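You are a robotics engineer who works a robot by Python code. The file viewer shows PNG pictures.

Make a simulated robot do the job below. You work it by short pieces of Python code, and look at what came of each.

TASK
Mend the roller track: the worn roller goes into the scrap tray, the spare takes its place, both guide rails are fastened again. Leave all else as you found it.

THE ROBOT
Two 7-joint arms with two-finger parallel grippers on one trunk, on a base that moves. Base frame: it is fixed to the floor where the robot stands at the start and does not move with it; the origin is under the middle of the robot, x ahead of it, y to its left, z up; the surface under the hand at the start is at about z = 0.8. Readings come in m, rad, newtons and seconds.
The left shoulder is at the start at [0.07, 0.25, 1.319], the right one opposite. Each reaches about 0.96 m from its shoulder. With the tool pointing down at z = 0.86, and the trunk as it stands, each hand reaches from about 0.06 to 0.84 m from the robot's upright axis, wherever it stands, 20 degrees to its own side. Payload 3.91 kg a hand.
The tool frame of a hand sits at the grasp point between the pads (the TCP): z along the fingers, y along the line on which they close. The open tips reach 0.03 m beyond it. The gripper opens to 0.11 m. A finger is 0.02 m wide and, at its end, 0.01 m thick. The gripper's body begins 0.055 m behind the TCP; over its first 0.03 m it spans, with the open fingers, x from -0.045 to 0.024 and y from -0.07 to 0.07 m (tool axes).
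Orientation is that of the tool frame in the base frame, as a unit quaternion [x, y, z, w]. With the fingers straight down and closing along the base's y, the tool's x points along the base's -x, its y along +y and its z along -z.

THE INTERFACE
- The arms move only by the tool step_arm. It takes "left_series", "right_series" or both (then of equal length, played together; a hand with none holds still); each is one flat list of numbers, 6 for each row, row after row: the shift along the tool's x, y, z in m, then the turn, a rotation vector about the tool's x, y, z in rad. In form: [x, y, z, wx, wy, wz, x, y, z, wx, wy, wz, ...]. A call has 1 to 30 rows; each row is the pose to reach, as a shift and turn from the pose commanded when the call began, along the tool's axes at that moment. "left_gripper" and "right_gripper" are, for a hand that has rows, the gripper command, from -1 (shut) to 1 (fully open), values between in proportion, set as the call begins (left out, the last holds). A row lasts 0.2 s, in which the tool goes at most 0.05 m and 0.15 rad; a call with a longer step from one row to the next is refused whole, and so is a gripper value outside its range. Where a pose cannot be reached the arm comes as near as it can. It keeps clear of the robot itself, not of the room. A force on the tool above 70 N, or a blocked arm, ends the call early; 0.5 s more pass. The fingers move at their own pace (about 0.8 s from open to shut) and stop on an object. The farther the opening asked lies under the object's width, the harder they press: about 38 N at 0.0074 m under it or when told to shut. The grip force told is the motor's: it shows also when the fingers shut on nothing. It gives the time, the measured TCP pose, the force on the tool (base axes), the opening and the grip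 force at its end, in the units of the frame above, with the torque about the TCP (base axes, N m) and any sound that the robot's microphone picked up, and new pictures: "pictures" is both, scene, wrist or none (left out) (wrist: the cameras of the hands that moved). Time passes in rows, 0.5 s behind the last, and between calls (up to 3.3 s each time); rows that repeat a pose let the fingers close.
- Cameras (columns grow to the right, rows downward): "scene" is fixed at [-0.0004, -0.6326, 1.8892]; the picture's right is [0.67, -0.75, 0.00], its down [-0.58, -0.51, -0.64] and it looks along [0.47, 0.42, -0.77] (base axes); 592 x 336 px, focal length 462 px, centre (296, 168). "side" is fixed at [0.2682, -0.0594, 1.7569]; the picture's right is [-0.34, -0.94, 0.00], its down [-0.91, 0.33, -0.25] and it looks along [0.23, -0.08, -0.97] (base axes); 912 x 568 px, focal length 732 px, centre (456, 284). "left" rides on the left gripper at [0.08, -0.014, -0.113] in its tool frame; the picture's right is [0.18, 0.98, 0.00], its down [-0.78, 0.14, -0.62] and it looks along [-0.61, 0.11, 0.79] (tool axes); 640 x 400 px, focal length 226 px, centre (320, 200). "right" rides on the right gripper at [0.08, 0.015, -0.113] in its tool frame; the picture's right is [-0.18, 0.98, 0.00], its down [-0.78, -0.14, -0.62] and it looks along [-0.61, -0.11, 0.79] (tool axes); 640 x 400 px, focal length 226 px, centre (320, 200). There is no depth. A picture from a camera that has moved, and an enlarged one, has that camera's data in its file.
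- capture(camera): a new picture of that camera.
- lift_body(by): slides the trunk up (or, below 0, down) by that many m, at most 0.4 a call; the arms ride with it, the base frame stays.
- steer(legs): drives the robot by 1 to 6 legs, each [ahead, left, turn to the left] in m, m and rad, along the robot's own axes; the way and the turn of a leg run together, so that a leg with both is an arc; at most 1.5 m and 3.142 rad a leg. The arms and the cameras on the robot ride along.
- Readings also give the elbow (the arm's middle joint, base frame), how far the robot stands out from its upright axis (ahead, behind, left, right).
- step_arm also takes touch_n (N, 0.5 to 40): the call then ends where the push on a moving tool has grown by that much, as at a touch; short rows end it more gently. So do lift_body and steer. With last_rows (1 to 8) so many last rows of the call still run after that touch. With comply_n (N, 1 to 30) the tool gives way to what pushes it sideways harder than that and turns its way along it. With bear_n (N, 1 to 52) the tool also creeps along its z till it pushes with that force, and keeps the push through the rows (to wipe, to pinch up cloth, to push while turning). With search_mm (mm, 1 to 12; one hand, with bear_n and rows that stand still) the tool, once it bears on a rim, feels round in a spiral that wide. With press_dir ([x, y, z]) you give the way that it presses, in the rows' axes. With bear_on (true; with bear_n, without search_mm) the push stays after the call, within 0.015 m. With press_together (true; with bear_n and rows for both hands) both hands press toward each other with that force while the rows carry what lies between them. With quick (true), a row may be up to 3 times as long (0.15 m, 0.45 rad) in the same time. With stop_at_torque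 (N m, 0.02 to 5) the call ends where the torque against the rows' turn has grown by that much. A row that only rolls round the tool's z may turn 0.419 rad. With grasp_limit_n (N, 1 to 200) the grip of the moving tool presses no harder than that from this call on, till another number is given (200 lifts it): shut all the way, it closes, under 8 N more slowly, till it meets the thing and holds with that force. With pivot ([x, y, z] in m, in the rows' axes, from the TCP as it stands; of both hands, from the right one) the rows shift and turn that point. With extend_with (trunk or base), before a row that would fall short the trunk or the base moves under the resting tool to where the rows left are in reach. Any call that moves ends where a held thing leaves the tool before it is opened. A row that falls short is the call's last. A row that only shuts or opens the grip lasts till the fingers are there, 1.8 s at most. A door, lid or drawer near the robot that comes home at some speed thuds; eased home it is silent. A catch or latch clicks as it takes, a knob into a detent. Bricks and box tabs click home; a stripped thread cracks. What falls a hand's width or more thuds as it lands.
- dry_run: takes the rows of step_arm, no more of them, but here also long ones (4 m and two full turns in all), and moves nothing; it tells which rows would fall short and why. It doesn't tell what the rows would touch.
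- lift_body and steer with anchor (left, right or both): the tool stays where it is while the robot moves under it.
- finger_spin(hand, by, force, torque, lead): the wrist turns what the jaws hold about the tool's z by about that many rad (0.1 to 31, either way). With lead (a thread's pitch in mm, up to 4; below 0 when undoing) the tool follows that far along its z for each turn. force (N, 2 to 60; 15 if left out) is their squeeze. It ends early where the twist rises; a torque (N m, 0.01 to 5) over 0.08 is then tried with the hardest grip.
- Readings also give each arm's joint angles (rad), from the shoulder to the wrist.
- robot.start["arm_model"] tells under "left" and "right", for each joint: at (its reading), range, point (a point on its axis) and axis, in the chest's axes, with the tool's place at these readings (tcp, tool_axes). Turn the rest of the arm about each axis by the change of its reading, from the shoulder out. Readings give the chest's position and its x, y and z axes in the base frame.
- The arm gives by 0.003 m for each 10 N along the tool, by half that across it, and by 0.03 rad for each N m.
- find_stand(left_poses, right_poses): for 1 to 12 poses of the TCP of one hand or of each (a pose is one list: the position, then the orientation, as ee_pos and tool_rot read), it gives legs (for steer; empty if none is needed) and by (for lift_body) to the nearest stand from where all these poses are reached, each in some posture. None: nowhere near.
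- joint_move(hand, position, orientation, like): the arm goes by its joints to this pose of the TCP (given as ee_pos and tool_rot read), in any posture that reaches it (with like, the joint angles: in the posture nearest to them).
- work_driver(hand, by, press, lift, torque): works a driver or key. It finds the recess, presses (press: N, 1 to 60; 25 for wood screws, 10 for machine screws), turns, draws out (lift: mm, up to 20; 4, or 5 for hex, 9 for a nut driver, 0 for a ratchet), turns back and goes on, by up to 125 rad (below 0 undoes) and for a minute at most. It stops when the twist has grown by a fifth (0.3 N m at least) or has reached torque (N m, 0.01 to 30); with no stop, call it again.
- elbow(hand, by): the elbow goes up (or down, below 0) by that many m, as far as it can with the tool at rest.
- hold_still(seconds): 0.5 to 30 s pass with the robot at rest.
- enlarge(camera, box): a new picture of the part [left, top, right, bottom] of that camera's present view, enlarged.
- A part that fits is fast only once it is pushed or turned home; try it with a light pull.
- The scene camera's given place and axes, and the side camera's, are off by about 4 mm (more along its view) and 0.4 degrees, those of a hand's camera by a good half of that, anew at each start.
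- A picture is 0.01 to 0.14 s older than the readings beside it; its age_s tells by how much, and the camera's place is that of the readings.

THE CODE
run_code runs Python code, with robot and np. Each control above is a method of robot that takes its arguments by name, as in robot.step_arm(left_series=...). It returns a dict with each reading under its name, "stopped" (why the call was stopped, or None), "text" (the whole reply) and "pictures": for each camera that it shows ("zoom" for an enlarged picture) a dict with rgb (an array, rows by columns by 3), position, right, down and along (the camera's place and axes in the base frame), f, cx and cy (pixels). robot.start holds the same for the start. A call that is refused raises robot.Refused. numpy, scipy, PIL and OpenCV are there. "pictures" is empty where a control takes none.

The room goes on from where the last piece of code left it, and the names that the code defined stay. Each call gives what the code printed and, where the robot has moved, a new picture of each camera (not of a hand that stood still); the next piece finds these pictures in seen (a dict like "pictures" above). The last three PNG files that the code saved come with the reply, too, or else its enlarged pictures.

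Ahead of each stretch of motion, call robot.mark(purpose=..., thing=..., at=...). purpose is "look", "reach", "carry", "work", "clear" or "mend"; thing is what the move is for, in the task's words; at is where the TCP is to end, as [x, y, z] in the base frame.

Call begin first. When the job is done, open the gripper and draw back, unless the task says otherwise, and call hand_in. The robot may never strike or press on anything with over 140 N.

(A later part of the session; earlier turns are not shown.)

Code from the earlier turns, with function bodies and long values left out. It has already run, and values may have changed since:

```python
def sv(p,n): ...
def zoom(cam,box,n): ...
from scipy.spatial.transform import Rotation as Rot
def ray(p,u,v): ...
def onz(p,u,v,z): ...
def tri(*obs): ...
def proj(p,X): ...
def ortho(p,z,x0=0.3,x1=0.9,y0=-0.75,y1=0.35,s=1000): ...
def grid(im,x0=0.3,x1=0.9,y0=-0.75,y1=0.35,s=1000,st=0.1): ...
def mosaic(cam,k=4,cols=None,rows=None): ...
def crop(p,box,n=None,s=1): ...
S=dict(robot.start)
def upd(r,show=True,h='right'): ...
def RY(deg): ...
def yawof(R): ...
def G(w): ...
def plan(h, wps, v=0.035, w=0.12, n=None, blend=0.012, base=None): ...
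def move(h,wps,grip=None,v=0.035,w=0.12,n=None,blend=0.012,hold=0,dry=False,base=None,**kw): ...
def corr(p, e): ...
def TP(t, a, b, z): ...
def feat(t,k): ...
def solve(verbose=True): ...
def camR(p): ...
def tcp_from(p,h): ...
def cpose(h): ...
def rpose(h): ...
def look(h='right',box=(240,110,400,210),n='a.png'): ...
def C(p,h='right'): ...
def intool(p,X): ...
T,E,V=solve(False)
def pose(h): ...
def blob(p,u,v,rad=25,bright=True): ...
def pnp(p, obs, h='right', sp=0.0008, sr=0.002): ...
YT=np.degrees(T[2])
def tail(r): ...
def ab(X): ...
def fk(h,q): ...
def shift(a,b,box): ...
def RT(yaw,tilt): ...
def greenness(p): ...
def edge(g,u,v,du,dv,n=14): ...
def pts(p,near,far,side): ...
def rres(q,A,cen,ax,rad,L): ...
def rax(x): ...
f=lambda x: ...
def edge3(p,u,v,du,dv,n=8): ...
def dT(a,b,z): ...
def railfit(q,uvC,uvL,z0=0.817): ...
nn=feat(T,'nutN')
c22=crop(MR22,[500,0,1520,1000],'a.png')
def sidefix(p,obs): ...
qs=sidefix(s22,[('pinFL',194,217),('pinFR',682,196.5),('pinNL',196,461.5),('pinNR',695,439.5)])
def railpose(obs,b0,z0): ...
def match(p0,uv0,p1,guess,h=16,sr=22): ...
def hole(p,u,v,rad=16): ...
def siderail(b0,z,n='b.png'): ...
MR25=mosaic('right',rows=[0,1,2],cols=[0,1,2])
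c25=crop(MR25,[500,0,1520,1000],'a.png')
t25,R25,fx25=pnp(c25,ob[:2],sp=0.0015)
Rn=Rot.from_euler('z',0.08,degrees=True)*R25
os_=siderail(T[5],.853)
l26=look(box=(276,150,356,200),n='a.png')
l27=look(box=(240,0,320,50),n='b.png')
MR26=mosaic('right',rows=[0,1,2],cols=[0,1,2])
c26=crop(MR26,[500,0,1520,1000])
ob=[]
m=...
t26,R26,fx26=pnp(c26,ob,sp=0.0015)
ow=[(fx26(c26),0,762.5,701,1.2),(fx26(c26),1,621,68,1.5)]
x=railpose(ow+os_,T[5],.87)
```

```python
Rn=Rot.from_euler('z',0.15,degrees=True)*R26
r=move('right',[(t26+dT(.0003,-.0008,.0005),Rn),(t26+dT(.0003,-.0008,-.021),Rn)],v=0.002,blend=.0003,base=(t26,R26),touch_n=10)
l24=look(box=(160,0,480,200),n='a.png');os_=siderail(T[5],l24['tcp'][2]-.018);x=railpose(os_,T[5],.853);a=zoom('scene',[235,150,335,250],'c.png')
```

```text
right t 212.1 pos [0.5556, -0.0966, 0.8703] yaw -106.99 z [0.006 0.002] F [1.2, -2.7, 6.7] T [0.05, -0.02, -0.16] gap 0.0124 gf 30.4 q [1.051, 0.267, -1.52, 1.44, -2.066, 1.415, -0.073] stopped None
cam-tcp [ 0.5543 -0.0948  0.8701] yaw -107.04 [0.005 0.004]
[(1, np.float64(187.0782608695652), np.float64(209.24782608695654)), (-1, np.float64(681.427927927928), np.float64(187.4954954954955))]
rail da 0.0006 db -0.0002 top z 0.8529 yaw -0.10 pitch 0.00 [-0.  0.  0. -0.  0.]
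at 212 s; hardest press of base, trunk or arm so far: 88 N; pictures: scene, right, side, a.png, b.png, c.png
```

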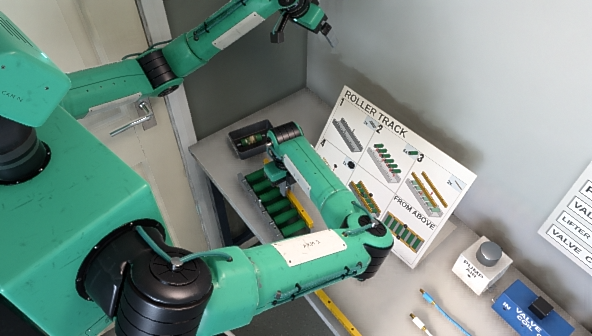

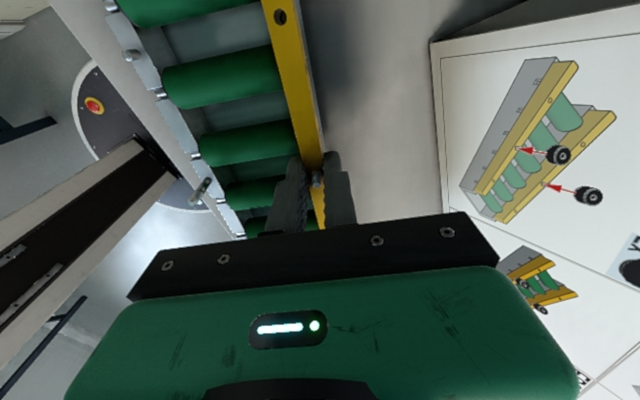

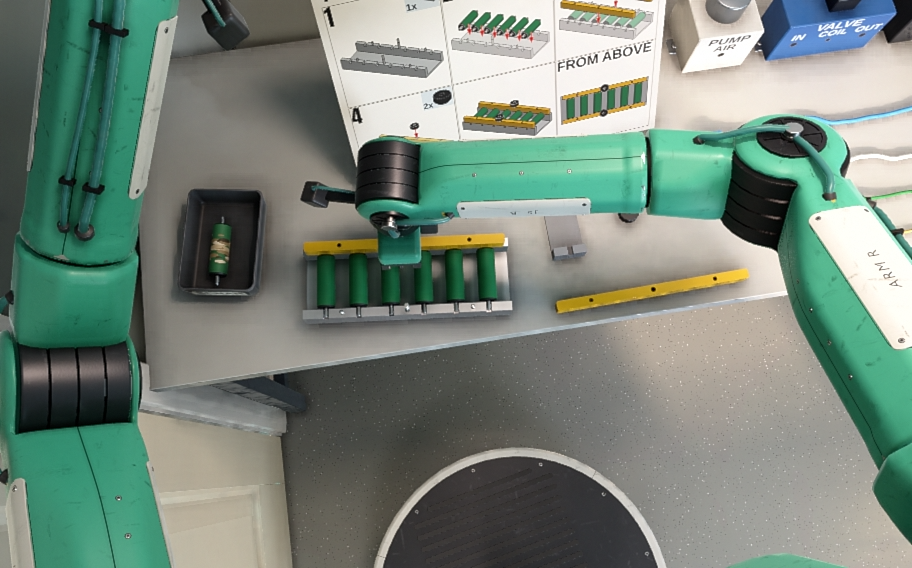

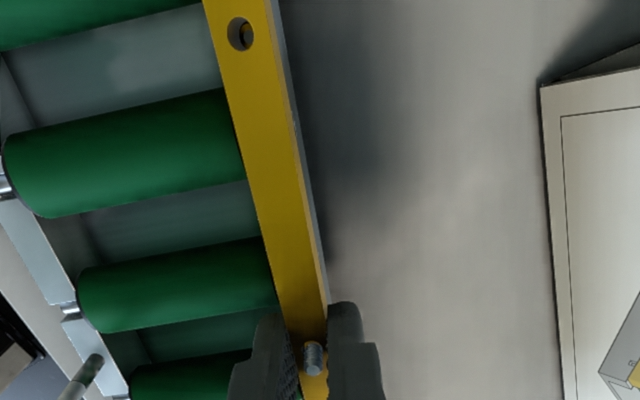

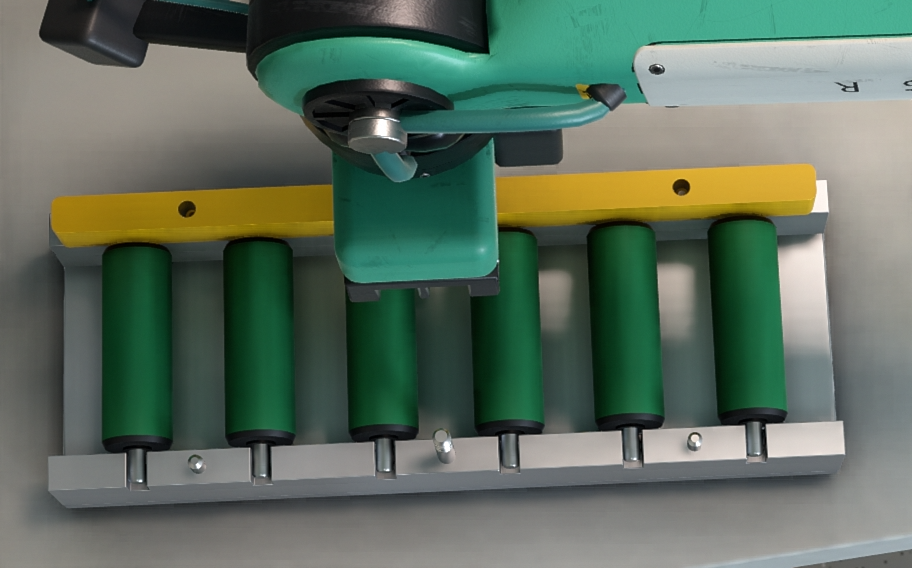

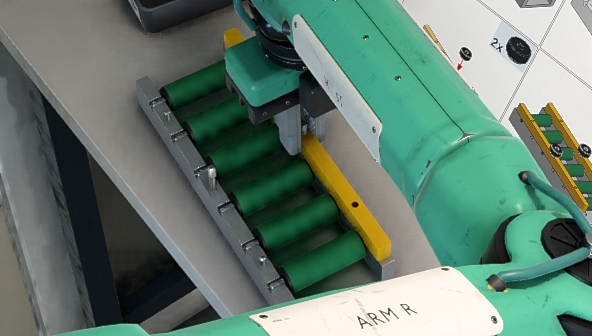

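```python
p,R=pose('right')
robot.mark(purpose='clear',thing='far guide rail',at=list(p+[0,0,0.045]))
r=upd(robot.step_arm(right_series=[0,0,-.002,0,0,0]*2,right_gripper=G(0.025)))
G1=np.array([0.3918,-0.385,0.8367])
robot.mark(purpose='reach',thing='near guide rail',at=list(G1))
r=move('right',[(p+[0,0,0.05],None),(G1+[0.008,0.02,0.065],-100),(G1+[0,0,0.025],-100)],v=0.03,blend=.006);print(S['left_elbow'])
l21=look(box=(160,0,480,200),n='b.png')
uC=hole(l21,*proj(C(l21),[0.3918,-0.385,0.8175]),rad=11);print(uC)
```

```text
right t 212.8 pos [0.5534, -0.096, 0.8694] yaw -106.93 z [-0.002 -0.004] F [0.2, 0.9, 0.4] T [-0.02, -0.01, -0.03] gap 0.0244 gf 0.0 q [1.051, 0.264, -1.52, 1.435, -2.061, 1.422, -0.075] stopped None
right t 217.0 pos [0.3944, -0.3872, 0.8598] yaw -99.98 z [0.0015 0.0013] F [-0.1, -0.5, 1.2] T [0.02, 0.02, -0.01] gap 0.0244 gf 0.1 q [0.89, 1.077, -1.576, 2.073, -2.176, 1.216, -0.284] stopped None
[0.4258, 0.2118, 1.1714]
cam-tcp [ 0.3931 -0.3861  0.8601] yaw -100.01 [0.0009 0.0035]
[306.8096 314.901 ]
at 217 s; hardest press of base, trunk or arm so far: 88 N; pictures: scene, right, side, b.png
```

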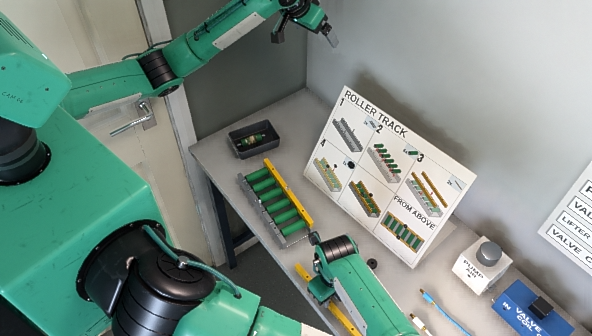

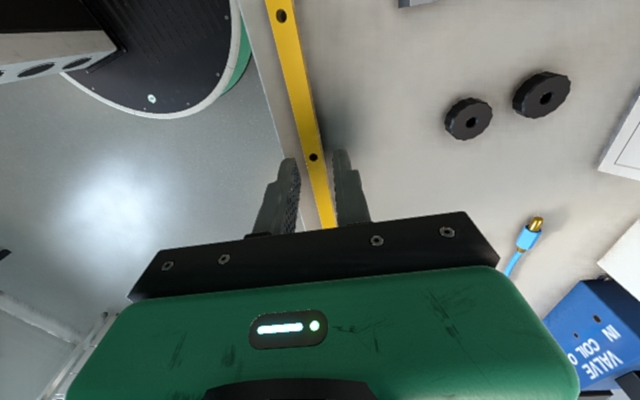

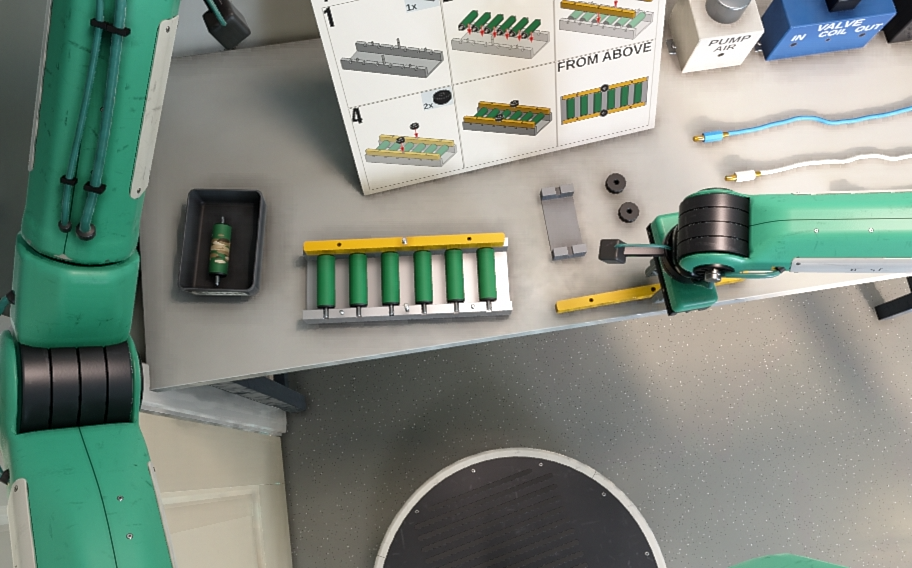

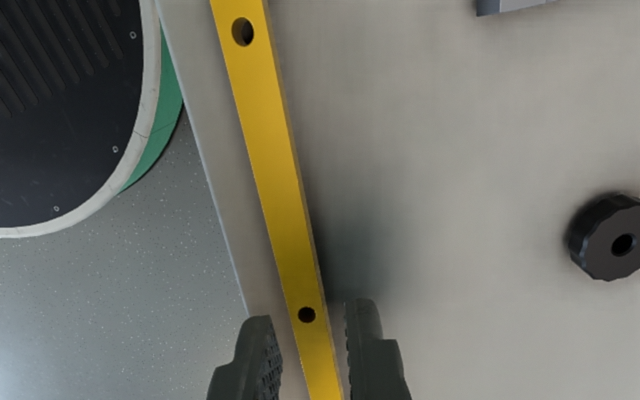

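```python
a,y=railfit(C(l21),uC,(243,31.7));print(a,y)
g=np.array([a[0],a[1],a[2]+0.0195]);print(g)
r=move('right',[(g,y-90)],v=0.008,base=(l21['tcp'],l21['R']))
r=upd(robot.step_arm(right_series=[0]*6,right_gripper=-1,grasp_limit_n=30))
robot.mark(purpose='carry',thing='near guide rail',at=[nn[0],nn[1],0.871])
p,R=pose('right')
tg=np.array([nn[0],nn[1],0.903])+dT(-.001,-.0005,0)
r=move('right',[(p+[0,0,0.05],None),(p+[0.005,0.01,0.082],None),(tg+[-.002,-.005,0.014],YT-90),(tg,YT-90)],v=0.028,blend=.006);print(S['left_elbow'])
MR30=mosaic('right',rows=[0,1,2],cols=[1,2]);c30=crop(MR30,[900,0,1920,1000],'a.png')
for k in('studF','hFR'): print(k,proj(C(c30),feat(T,k)))
os_=siderail(-T[5],.884);x=railpose(os_,-T[5],.884)
```

```text
[ 0.3914 -0.3846  0.8183] -9.901050092987004
[ 0.3914 -0.3846  0.8378]
right t 218.3 pos [0.3922, -0.3839, 0.8389] yaw -99.82 z [0.0015 0.0013] F [0.9, -0.1, 0.6] T [0.03, -0.04, -0.01] gap 0.0244 gf 0.1 q [0.859, 1.052, -1.587, 2.037, -2.21, 1.187, -0.279] stopped None
right t 219.1 pos [0.392, -0.3851, 0.8389] yaw -99.98 z [ 0.0028 -0.0002] F [0.5, 0.5, -0.7] T [0.02, -0.03, 0.01] gap 0.0125 gf 28.5 q [0.857, 1.054, -1.587, 2.037, -2.213, 1.187, -0.279] stopped None
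right t 222.9 pos [0.4706, -0.0702, 0.9033] yaw -106.83 z [-0.0016 -0.0012] F [-1.1, -0.6, 2.6] T [-0.04, 0.06, 0.01] gap 0.0125 gf 28.7 q [1.021, 0.274, -1.52, 1.696, -2.112, 1.538, 0.143] stopped None
[0.4258, 0.2118, 1.1714]
studF [859.6404 571.4746]
hFR [787.611  872.6564]
[(1, np.float64(179.84732824427482), np.float64(446.10687022900765)), (-1, np.float64(701.043795620438), np.float64(418.36131386861314))]
rail da -0.0006 db -0.0020 top z 0.8813 yaw 0.37 pitch 0.00 [-0. -0.  0. -0.  0.]
at 223 s; hardest press of base, trunk or arm so far: 88 N; pictures: scene, right, side, a.png, b.png
```

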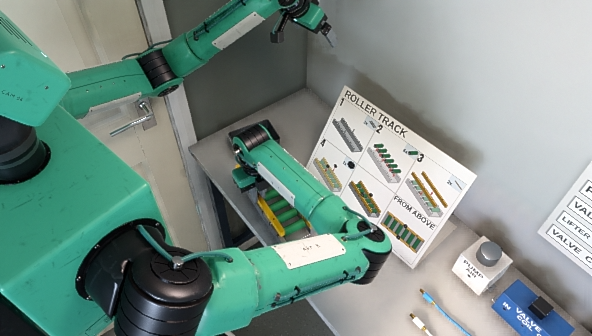

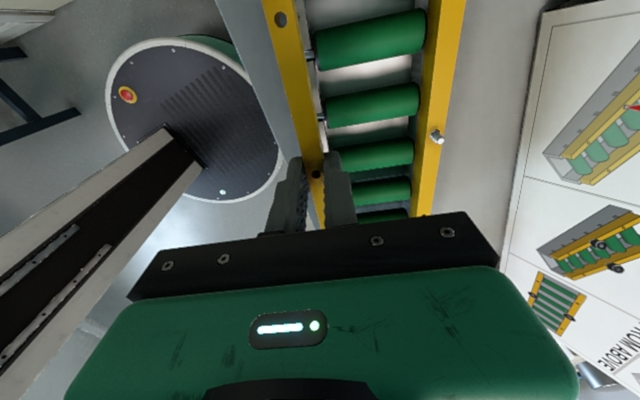

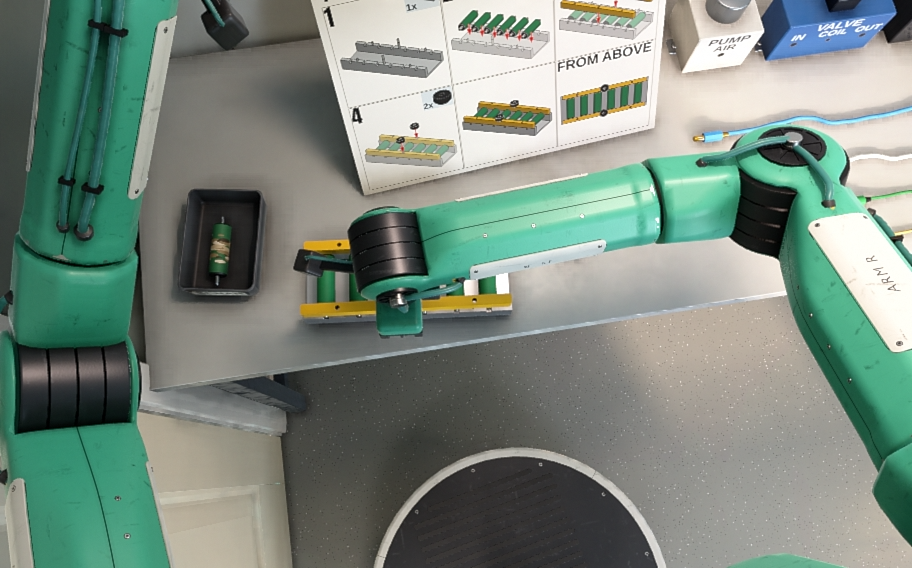

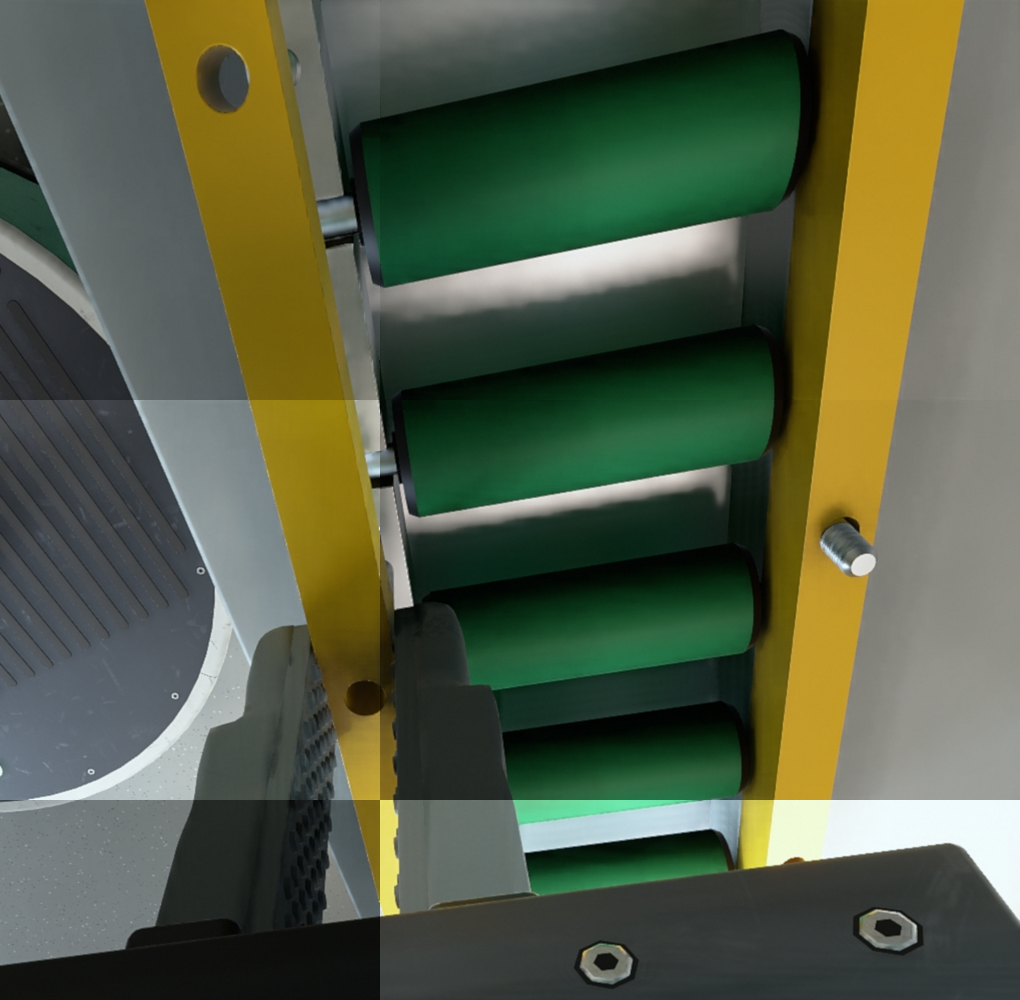

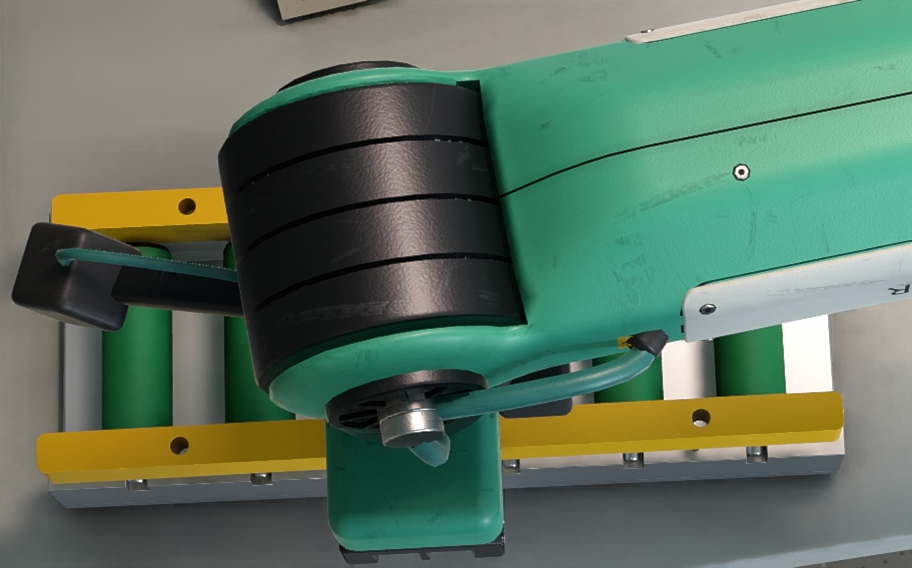

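```python
print('as first found:');railpose([(qs,1,190.7,457,.6),(qs,-1,695.7,433.5,.6)],-T[5],.853)
t30,R30,fx30=pnp(c30,[(c30,'studF',863.5,564)],sp=0.001)
ow=[(fx30(c30),0,364.5,698.3,2),(fx30(c30),1,223,79,3)]
x=railpose(ow+os_,-T[5],.882);railpose(ow,-T[5],.882)
Rn=Rot.from_euler('z',-0.3,degrees=True)*R30
r=move('right',[(t30+dT(.0004,.0018,.0015),Rn)],v=0.002,base=(t30,R30))
def nearcheck(z):
    global c31,t31,R31,fx31,os_
    M=mosaic('right',rows=[0,1,2],cols=[1,2]);c31=crop(M,[900,0,1920,1000],'a.png')
    m=match(c30,(863.5,564),c31,proj(C(c31),feat(T,'studF')));print(m)
    t31,R31,fx31=pnp(c31,[(c31,'studF',m[0],m[1])],sp=0.001)
    os_=siderail(-T[5],z);railpose(os_,-T[5],z)
    m=match(c30,(223,79),c31,(223,79),h=45,sr=15);print(m)
    ow=[(fx31(c31),0,364.5,698.3,2),(fx31(c31),1,m[0],m[1],3)];railpose(ow,-T[5],z)
    return railpose(ow+os_,-T[5],z)
x=nearcheck(.883)
```

```text
as first found:
rail da 0.0003 db 0.0001 top z 0.8519 yaw -0.03 pitch -0.00 [ 0.  0.  0.  0. -0.]
pnp [ 0.4703 -0.0703  0.9018] yaw -106.87 [-0.0023 -0.0009] e [-0.0009 -0.0009  0.0003 -0.0002  0.     -0.0004] res [-0.1  0.2]
rail da -0.0008 db -0.0021 top z 0.8820 yaw 0.35 pitch -0.05 [-0.3 -0.4 -0.7 -1.6  0.4 -0.3  1.  -0.1 -0. ]
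rail da -0.0012 db -0.0021 top z 0.8815 yaw 0.31 pitch 0.00 [0. 0. 0. 0. 0.]
right t 224.8 pos [0.4727, -0.0706, 0.9033] yaw -107.31 z [-0.0016 -0.0012] F [0.5, 0.2, -0.8] T [0.02, 0.03, 0.02] gap 0.0125 gf 28.4 q [1.021, 0.278, -1.517, 1.698, -2.11, 1.539, 0.148] stopped None
(np.float64(852.8738382016487), np.float64(556.85234322268), 0.9841264486312866)
pnp [ 0.4716 -0.0712  0.9029] yaw -107.28 [-0.0031 -0.0008] e [ 0.0002  0.0003 -0.0001  0.0001  0.      0.0001] res [ 0.  -0.1]
[(1, np.float64(180.59469696969697), np.float64(438.0719696969697)), (-1, np.float64(702.2806691449814), np.float64(414.85687732342006))]
rail da -0.0010 db -0.0004 top z 0.8823 yaw -0.14 pitch -0.00 [-0. -0. -0.  0. -0.]
(np.float64(222.55555555555554), np.float64(78.77777777777777), 0.9010000824928284)
rail da -0.0017 db -0.0006 top z 0.8827 yaw -0.08 pitch -0.00 [ 0.  0. -0.  0. -0.]
rail da -0.0013 db -0.0006 top z 0.8832 yaw -0.10 pitch 0.20 [-0.2 -0.3 -0.5 -1.8  0.2 -0.1  1.3 -0.1  0.2]
at 225 s; hardest press of base, trunk or arm so far: 88 N; pictures: scene, side, a.png, b.png
```

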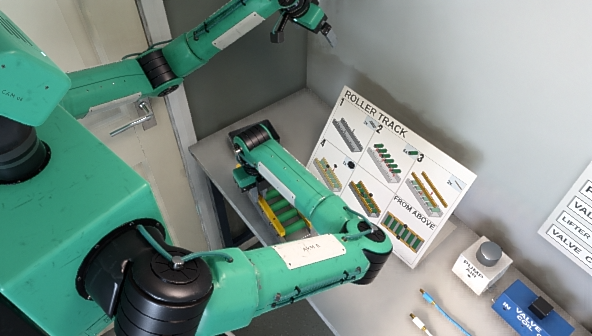

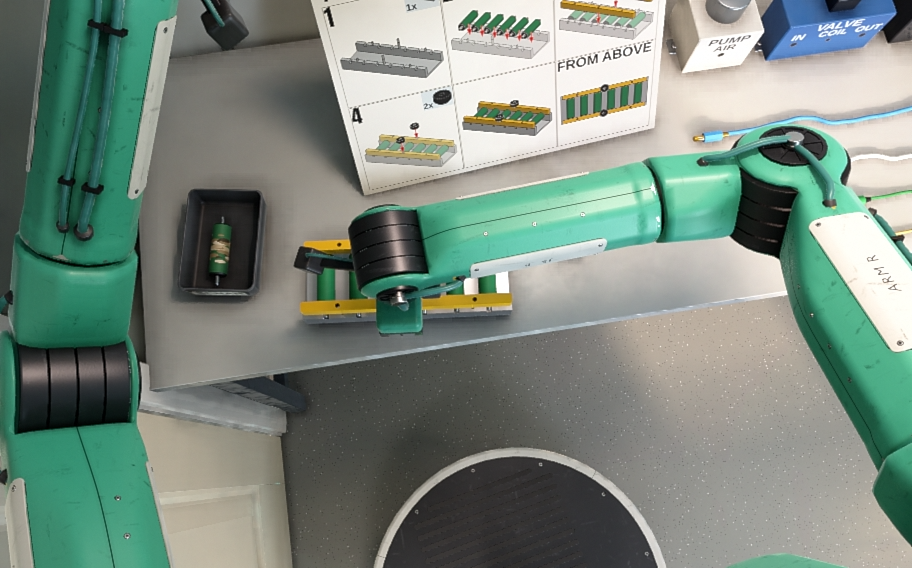

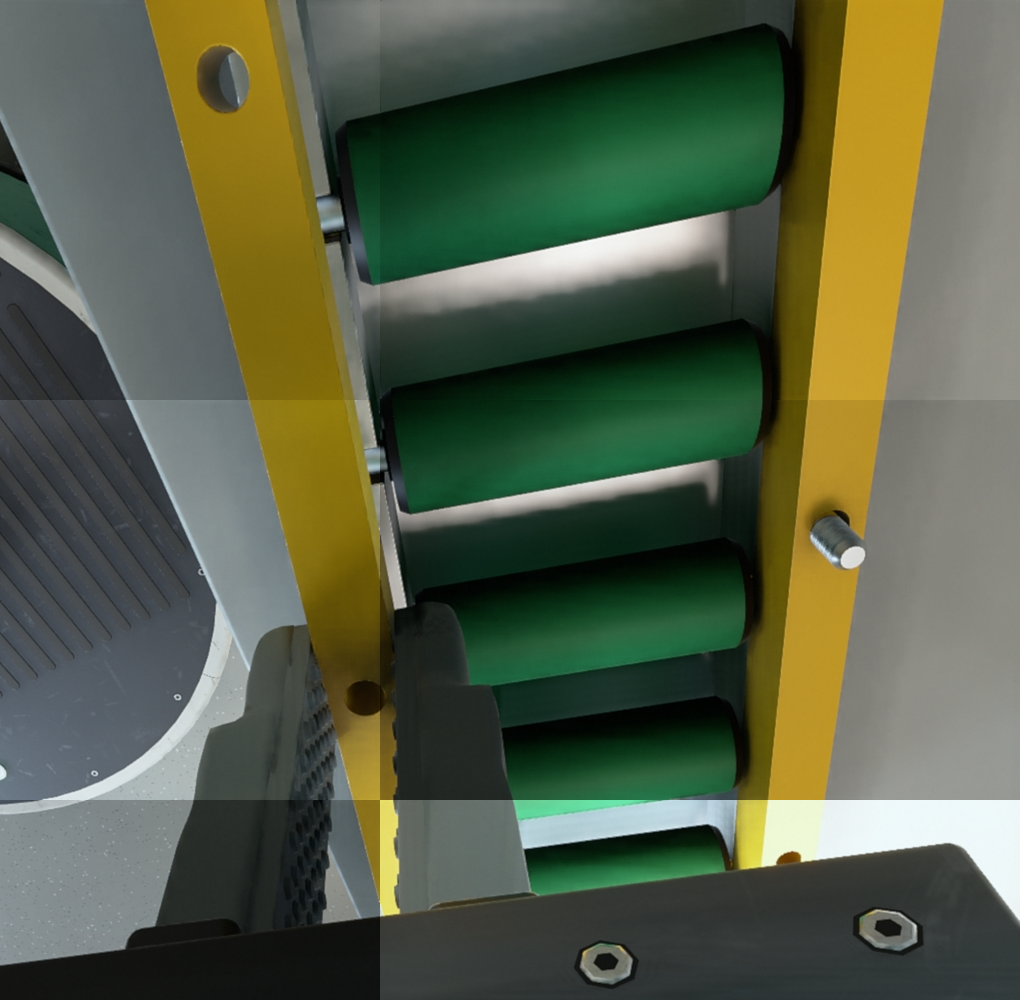

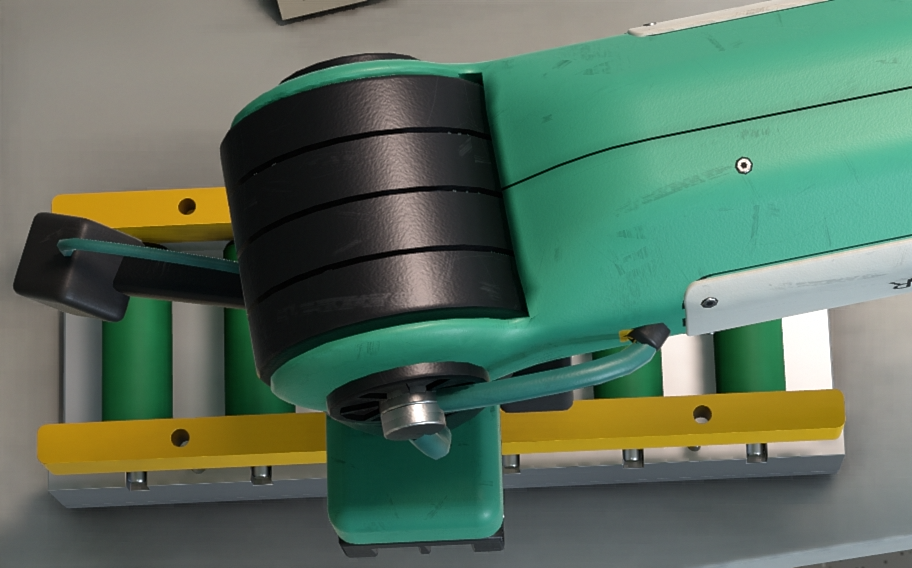

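```python
r=move('right',[(t31+dT(.0012,.0004,-.001),R31),(t31+dT(.0012,.0004,-.034),R31)],v=0.0022,blend=.0004,base=(t31,R31),touch_n=10)
x=nearcheck(pose('right')[0][2]-.02)
```

```text
right t 227.5 pos [0.4736, -0.0704, 0.8899] yaw -107.31 z [-0.0016 -0.0012] F [0.4, 0.8, 0.3] T [-0.02, -0.03, -0.04] gap 0.0125 gf 28.7 q [1.007, 0.272, -1.529, 1.672, -2.124, 1.518, 0.14] stopped stopped in row 11 (right hand): the force on the tool changed by as much as was asked; the commanded pose now lies on the row's line, as far along as the tool got
(np.float64(880.0612517371708), np.float64(598.3633870935113), 0.9675857424736023)
pnp [ 0.4728 -0.0701  0.8893] yaw -107.38 [-0.0025 -0.0025] e [-0.0001 -0.0009  0.0006 -0.0002 -0.0002 -0.0003] res [0.1 0.1]
[(1, np.float64(183.78136882129277), np.float64(444.9562737642585)), (-1, np.float64(698.1452830188679), np.float64(421.8698113207547))]
rail da -0.0001 db 0.0003 top z 0.8693 yaw -0.12 pitch 0.00 [0. 0. 0. 0. 0.]
(np.float64(222.44444444444446), np.float64(78.55555555555556), 0.6859921813011169)
rail da -0.0004 db 0.0002 top z 0.8691 yaw -0.19 pitch 0.00 [ 0. -0.  0. -0.  0.]
rail da -0.0001 db 0.0003 top z 0.8694 yaw -0.13 pitch -0.02 [-0.  -0.1 -0.4 -0.8  0.3 -0.1  0.4 -0.  -0. ]
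at 227 s; hardest press of base, trunk or arm so far: 88 N; pictures: scene, right, side, a.png, b.png
```

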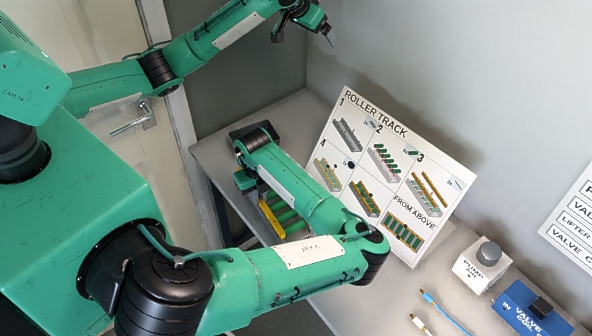

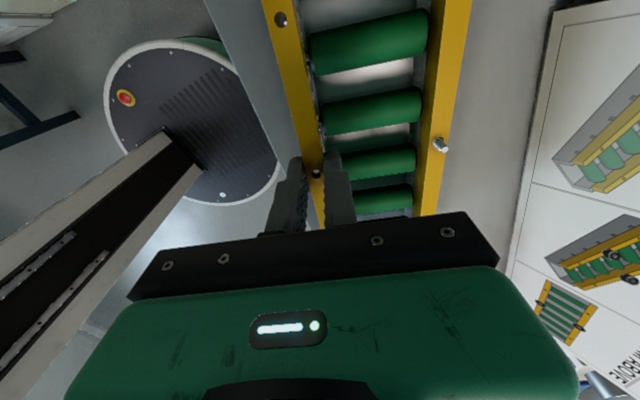

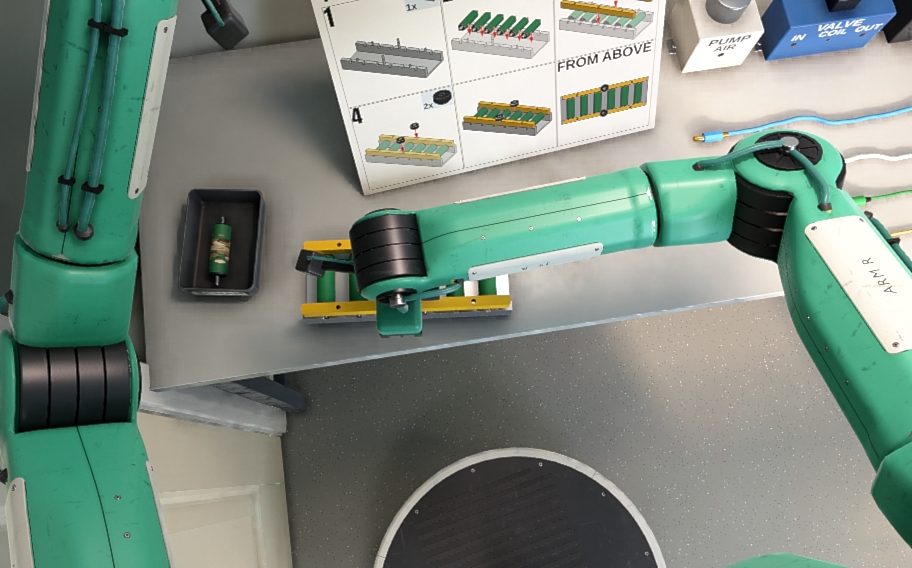

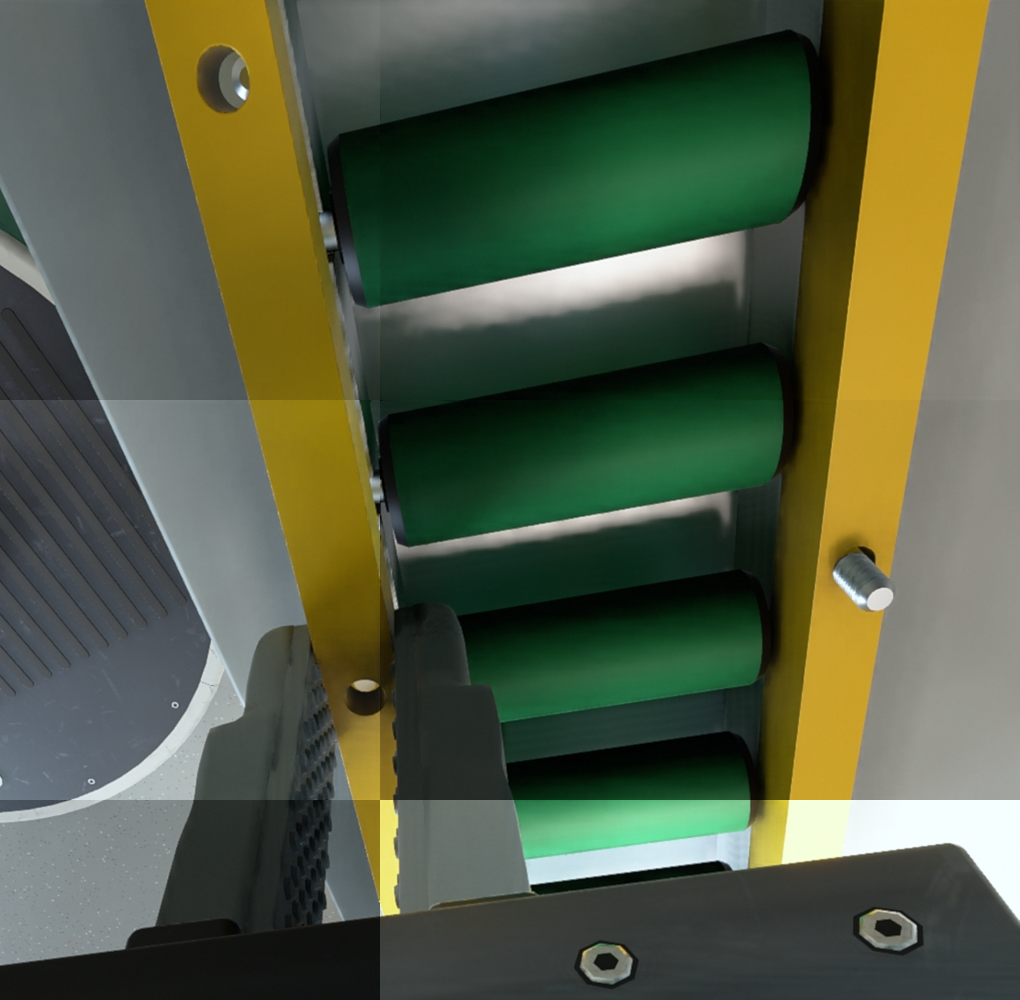

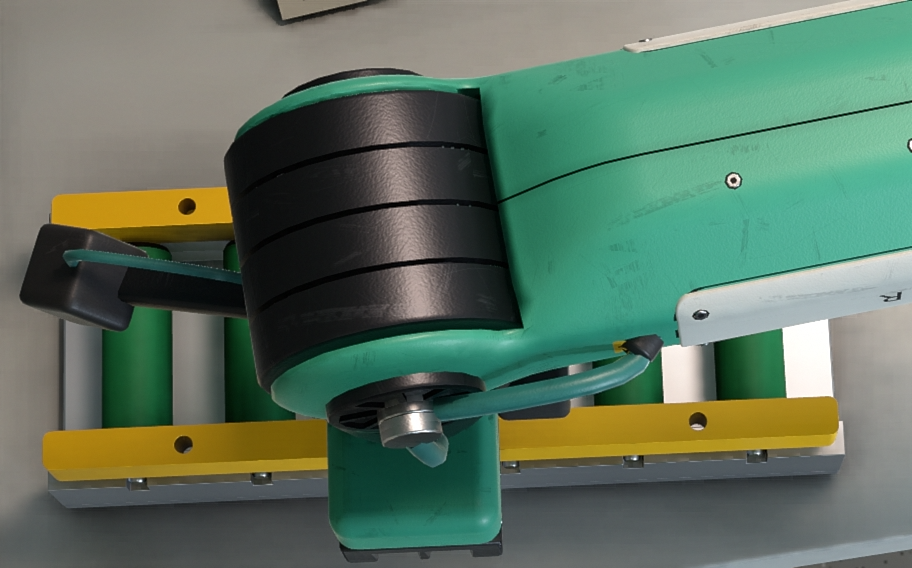

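```python
Rn=Rot.from_euler('z',0.06,degrees=True)*R31
r=move('right',[(t31+dT(.0002,-.0005,.0004),Rn),(t31+dT(.0002,-.0005,-.020),Rn)],v=0.002,blend=.0003,base=(t31,R31),touch_n=10)
x=nearcheck(pose('right')[0][2]-.02)
```

```text
right t 230.3 pos [0.4731, -0.0682, 0.873] yaw -107.31 z [ 0.0012 -0.0016] F [-0.9, -0.4, 5.4] T [0.13, -0.06, -0.01] gap 0.0125 gf 28.5 q [0.988, 0.265, -1.543, 1.639, -2.145, 1.487, 0.126] stopped None
(np.float64(932.3600969248242), np.float64(652.8887840411762), 0.8854652047157288)
pnp [ 0.4723 -0.0692  0.8725] yaw -107.34 [-0.0017 -0.0002] e [-0.0002  0.0001 -0.0001  0.      0.0001 -0.    ] res [-0. -0.]
[(1, np.float64(189.2408906882591), np.float64(457.1356275303644)), (-1, np.float64(694.336820083682), np.float64(434.3200836820084))]
rail da 0.0008 db -0.0000 top z 0.8520 yaw -0.11 pitch 0.00 [0. 0. 0. 0. 0.]
(np.float64(223.33333333333334), np.float64(79.0), 0.965155303478241)
rail da 0.0004 db -0.0005 top z 0.8522 yaw -0.19 pitch -0.00 [ 0. -0. -0.  0. -0.]
rail da 0.0007 db -0.0002 top z 0.8528 yaw -0.09 pitch 0.07 [ 0.5  0.1 -0.2 -1.1 -0.   0.2  0.8  0.1  0.1]
at 230 s; hardest press of base, trunk or arm so far: 88 N; pictures: scene, right, side, a.png, b.png
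```

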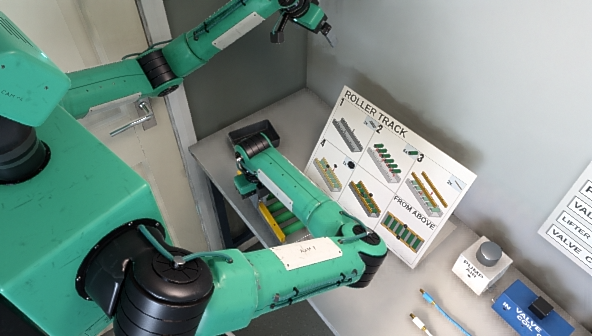

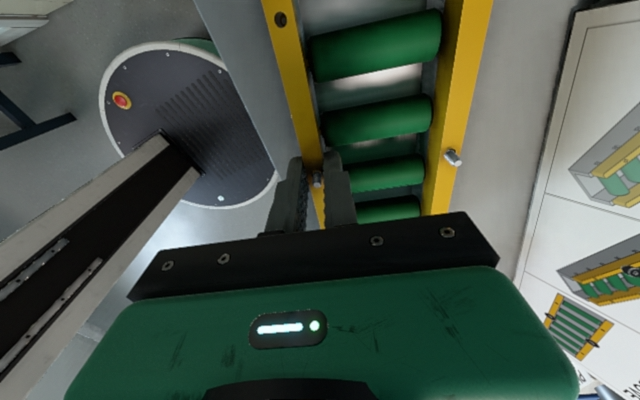

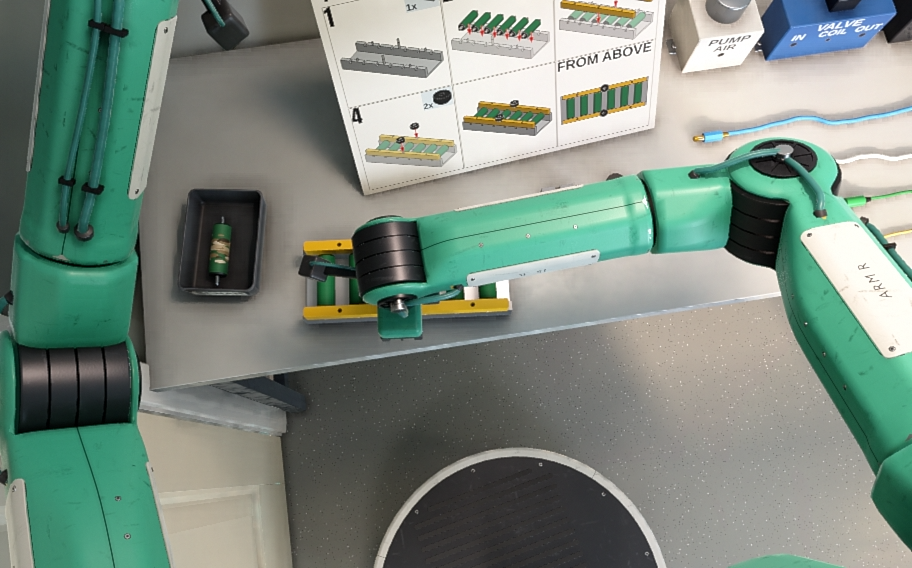

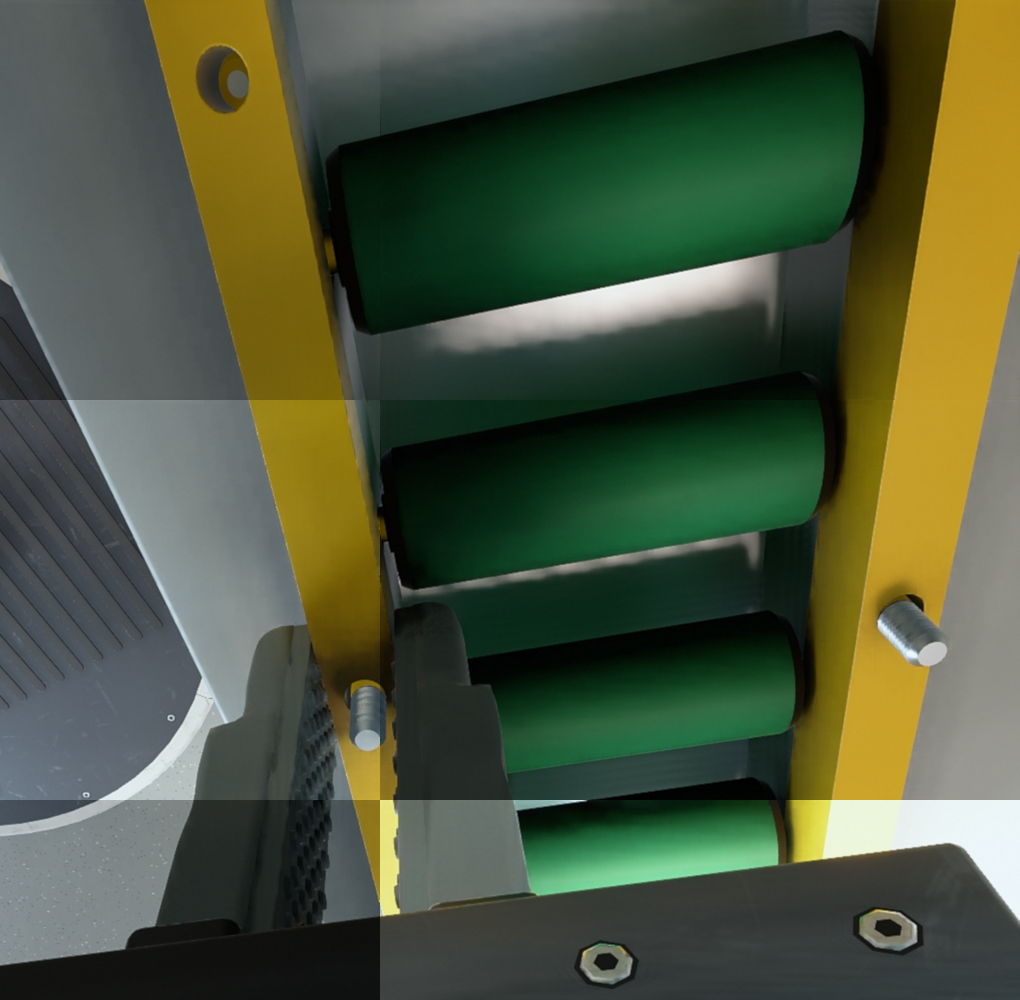

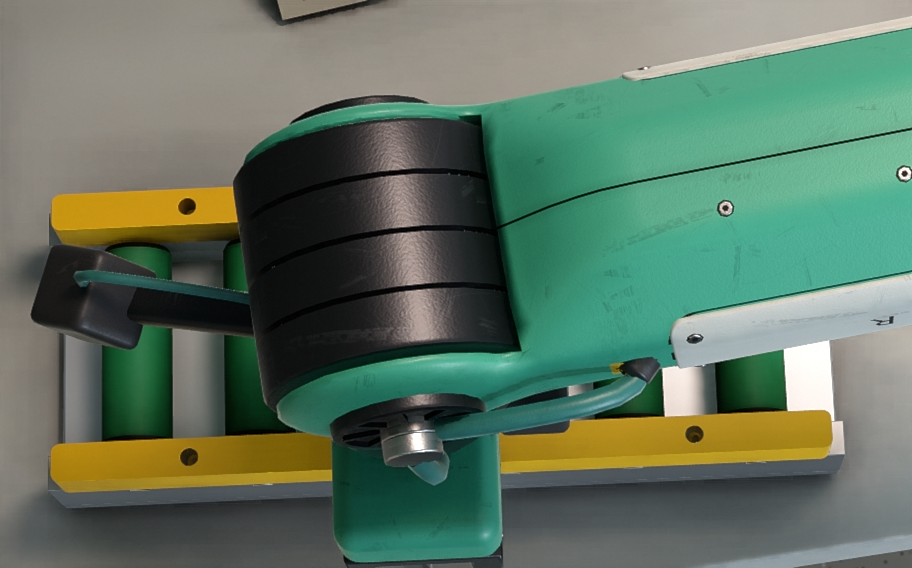

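```python
p,R=pose('right')
robot.mark(purpose='clear',thing='near guide rail',at=list(p+[0,0,0.045]))
r=upd(robot.step_arm(right_series=[0,0,-.002,0,0,0]*2,right_gripper=G(0.026)))
N2=np.array([0.5054,-0.3998,0.8345])
robot.mark(purpose='reach',thing='thumb nut of the far guide rail',at=list(N2))
r=move('right',[(p+[0,0,0.05],None),(N2+[0,0.02,0.068],-20),(N2+[0,0,0.028],-17)],v=0.03,blend=.006,grip=0.04);print(S['left_elbow'])
l32=look(box=(236,110,396,210),n='a.png');print(proj(C(l32),[0.5054,-0.3998,0.815]))
s32=zoom('side',[290,210,530,340],'b.png');a=zoom('scene',[225,150,325,255],'c.png')
```

```text
right t 231.1 pos [0.4722, -0.0692, 0.8706] yaw -107.31 z [ 0.0012 -0.0016] F [0.0, 0.1, 0.3] T [-0.01, -0.01, -0.03] gap 0.0254 gf 0.0 q [0.988, 0.265, -1.545, 1.641, -2.145, 1.487, 0.127] stopped None
right t 235.8 pos [0.5085, -0.399, 0.8647] yaw -16.80 z [0.0023 0.0017] F [0.4, 0.7, 0.4] T [0.04, -0.01, -0.01] gap 0.0405 gf 0.0 q [1.124, 0.944, -1.693, 1.77, -1.953, 1.157, -1.925] stopped None
[0.4258, 0.2118, 1.1714]
cam-tcp [ 0.5085 -0.3982  0.8642] yaw -16.76 [-0.0011  0.002 ]
[306.164  165.8914]
at 236 s; hardest press of base, trunk or arm so far: 88 N; pictures: scene, right, side, a.png, b.png, c.png
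```

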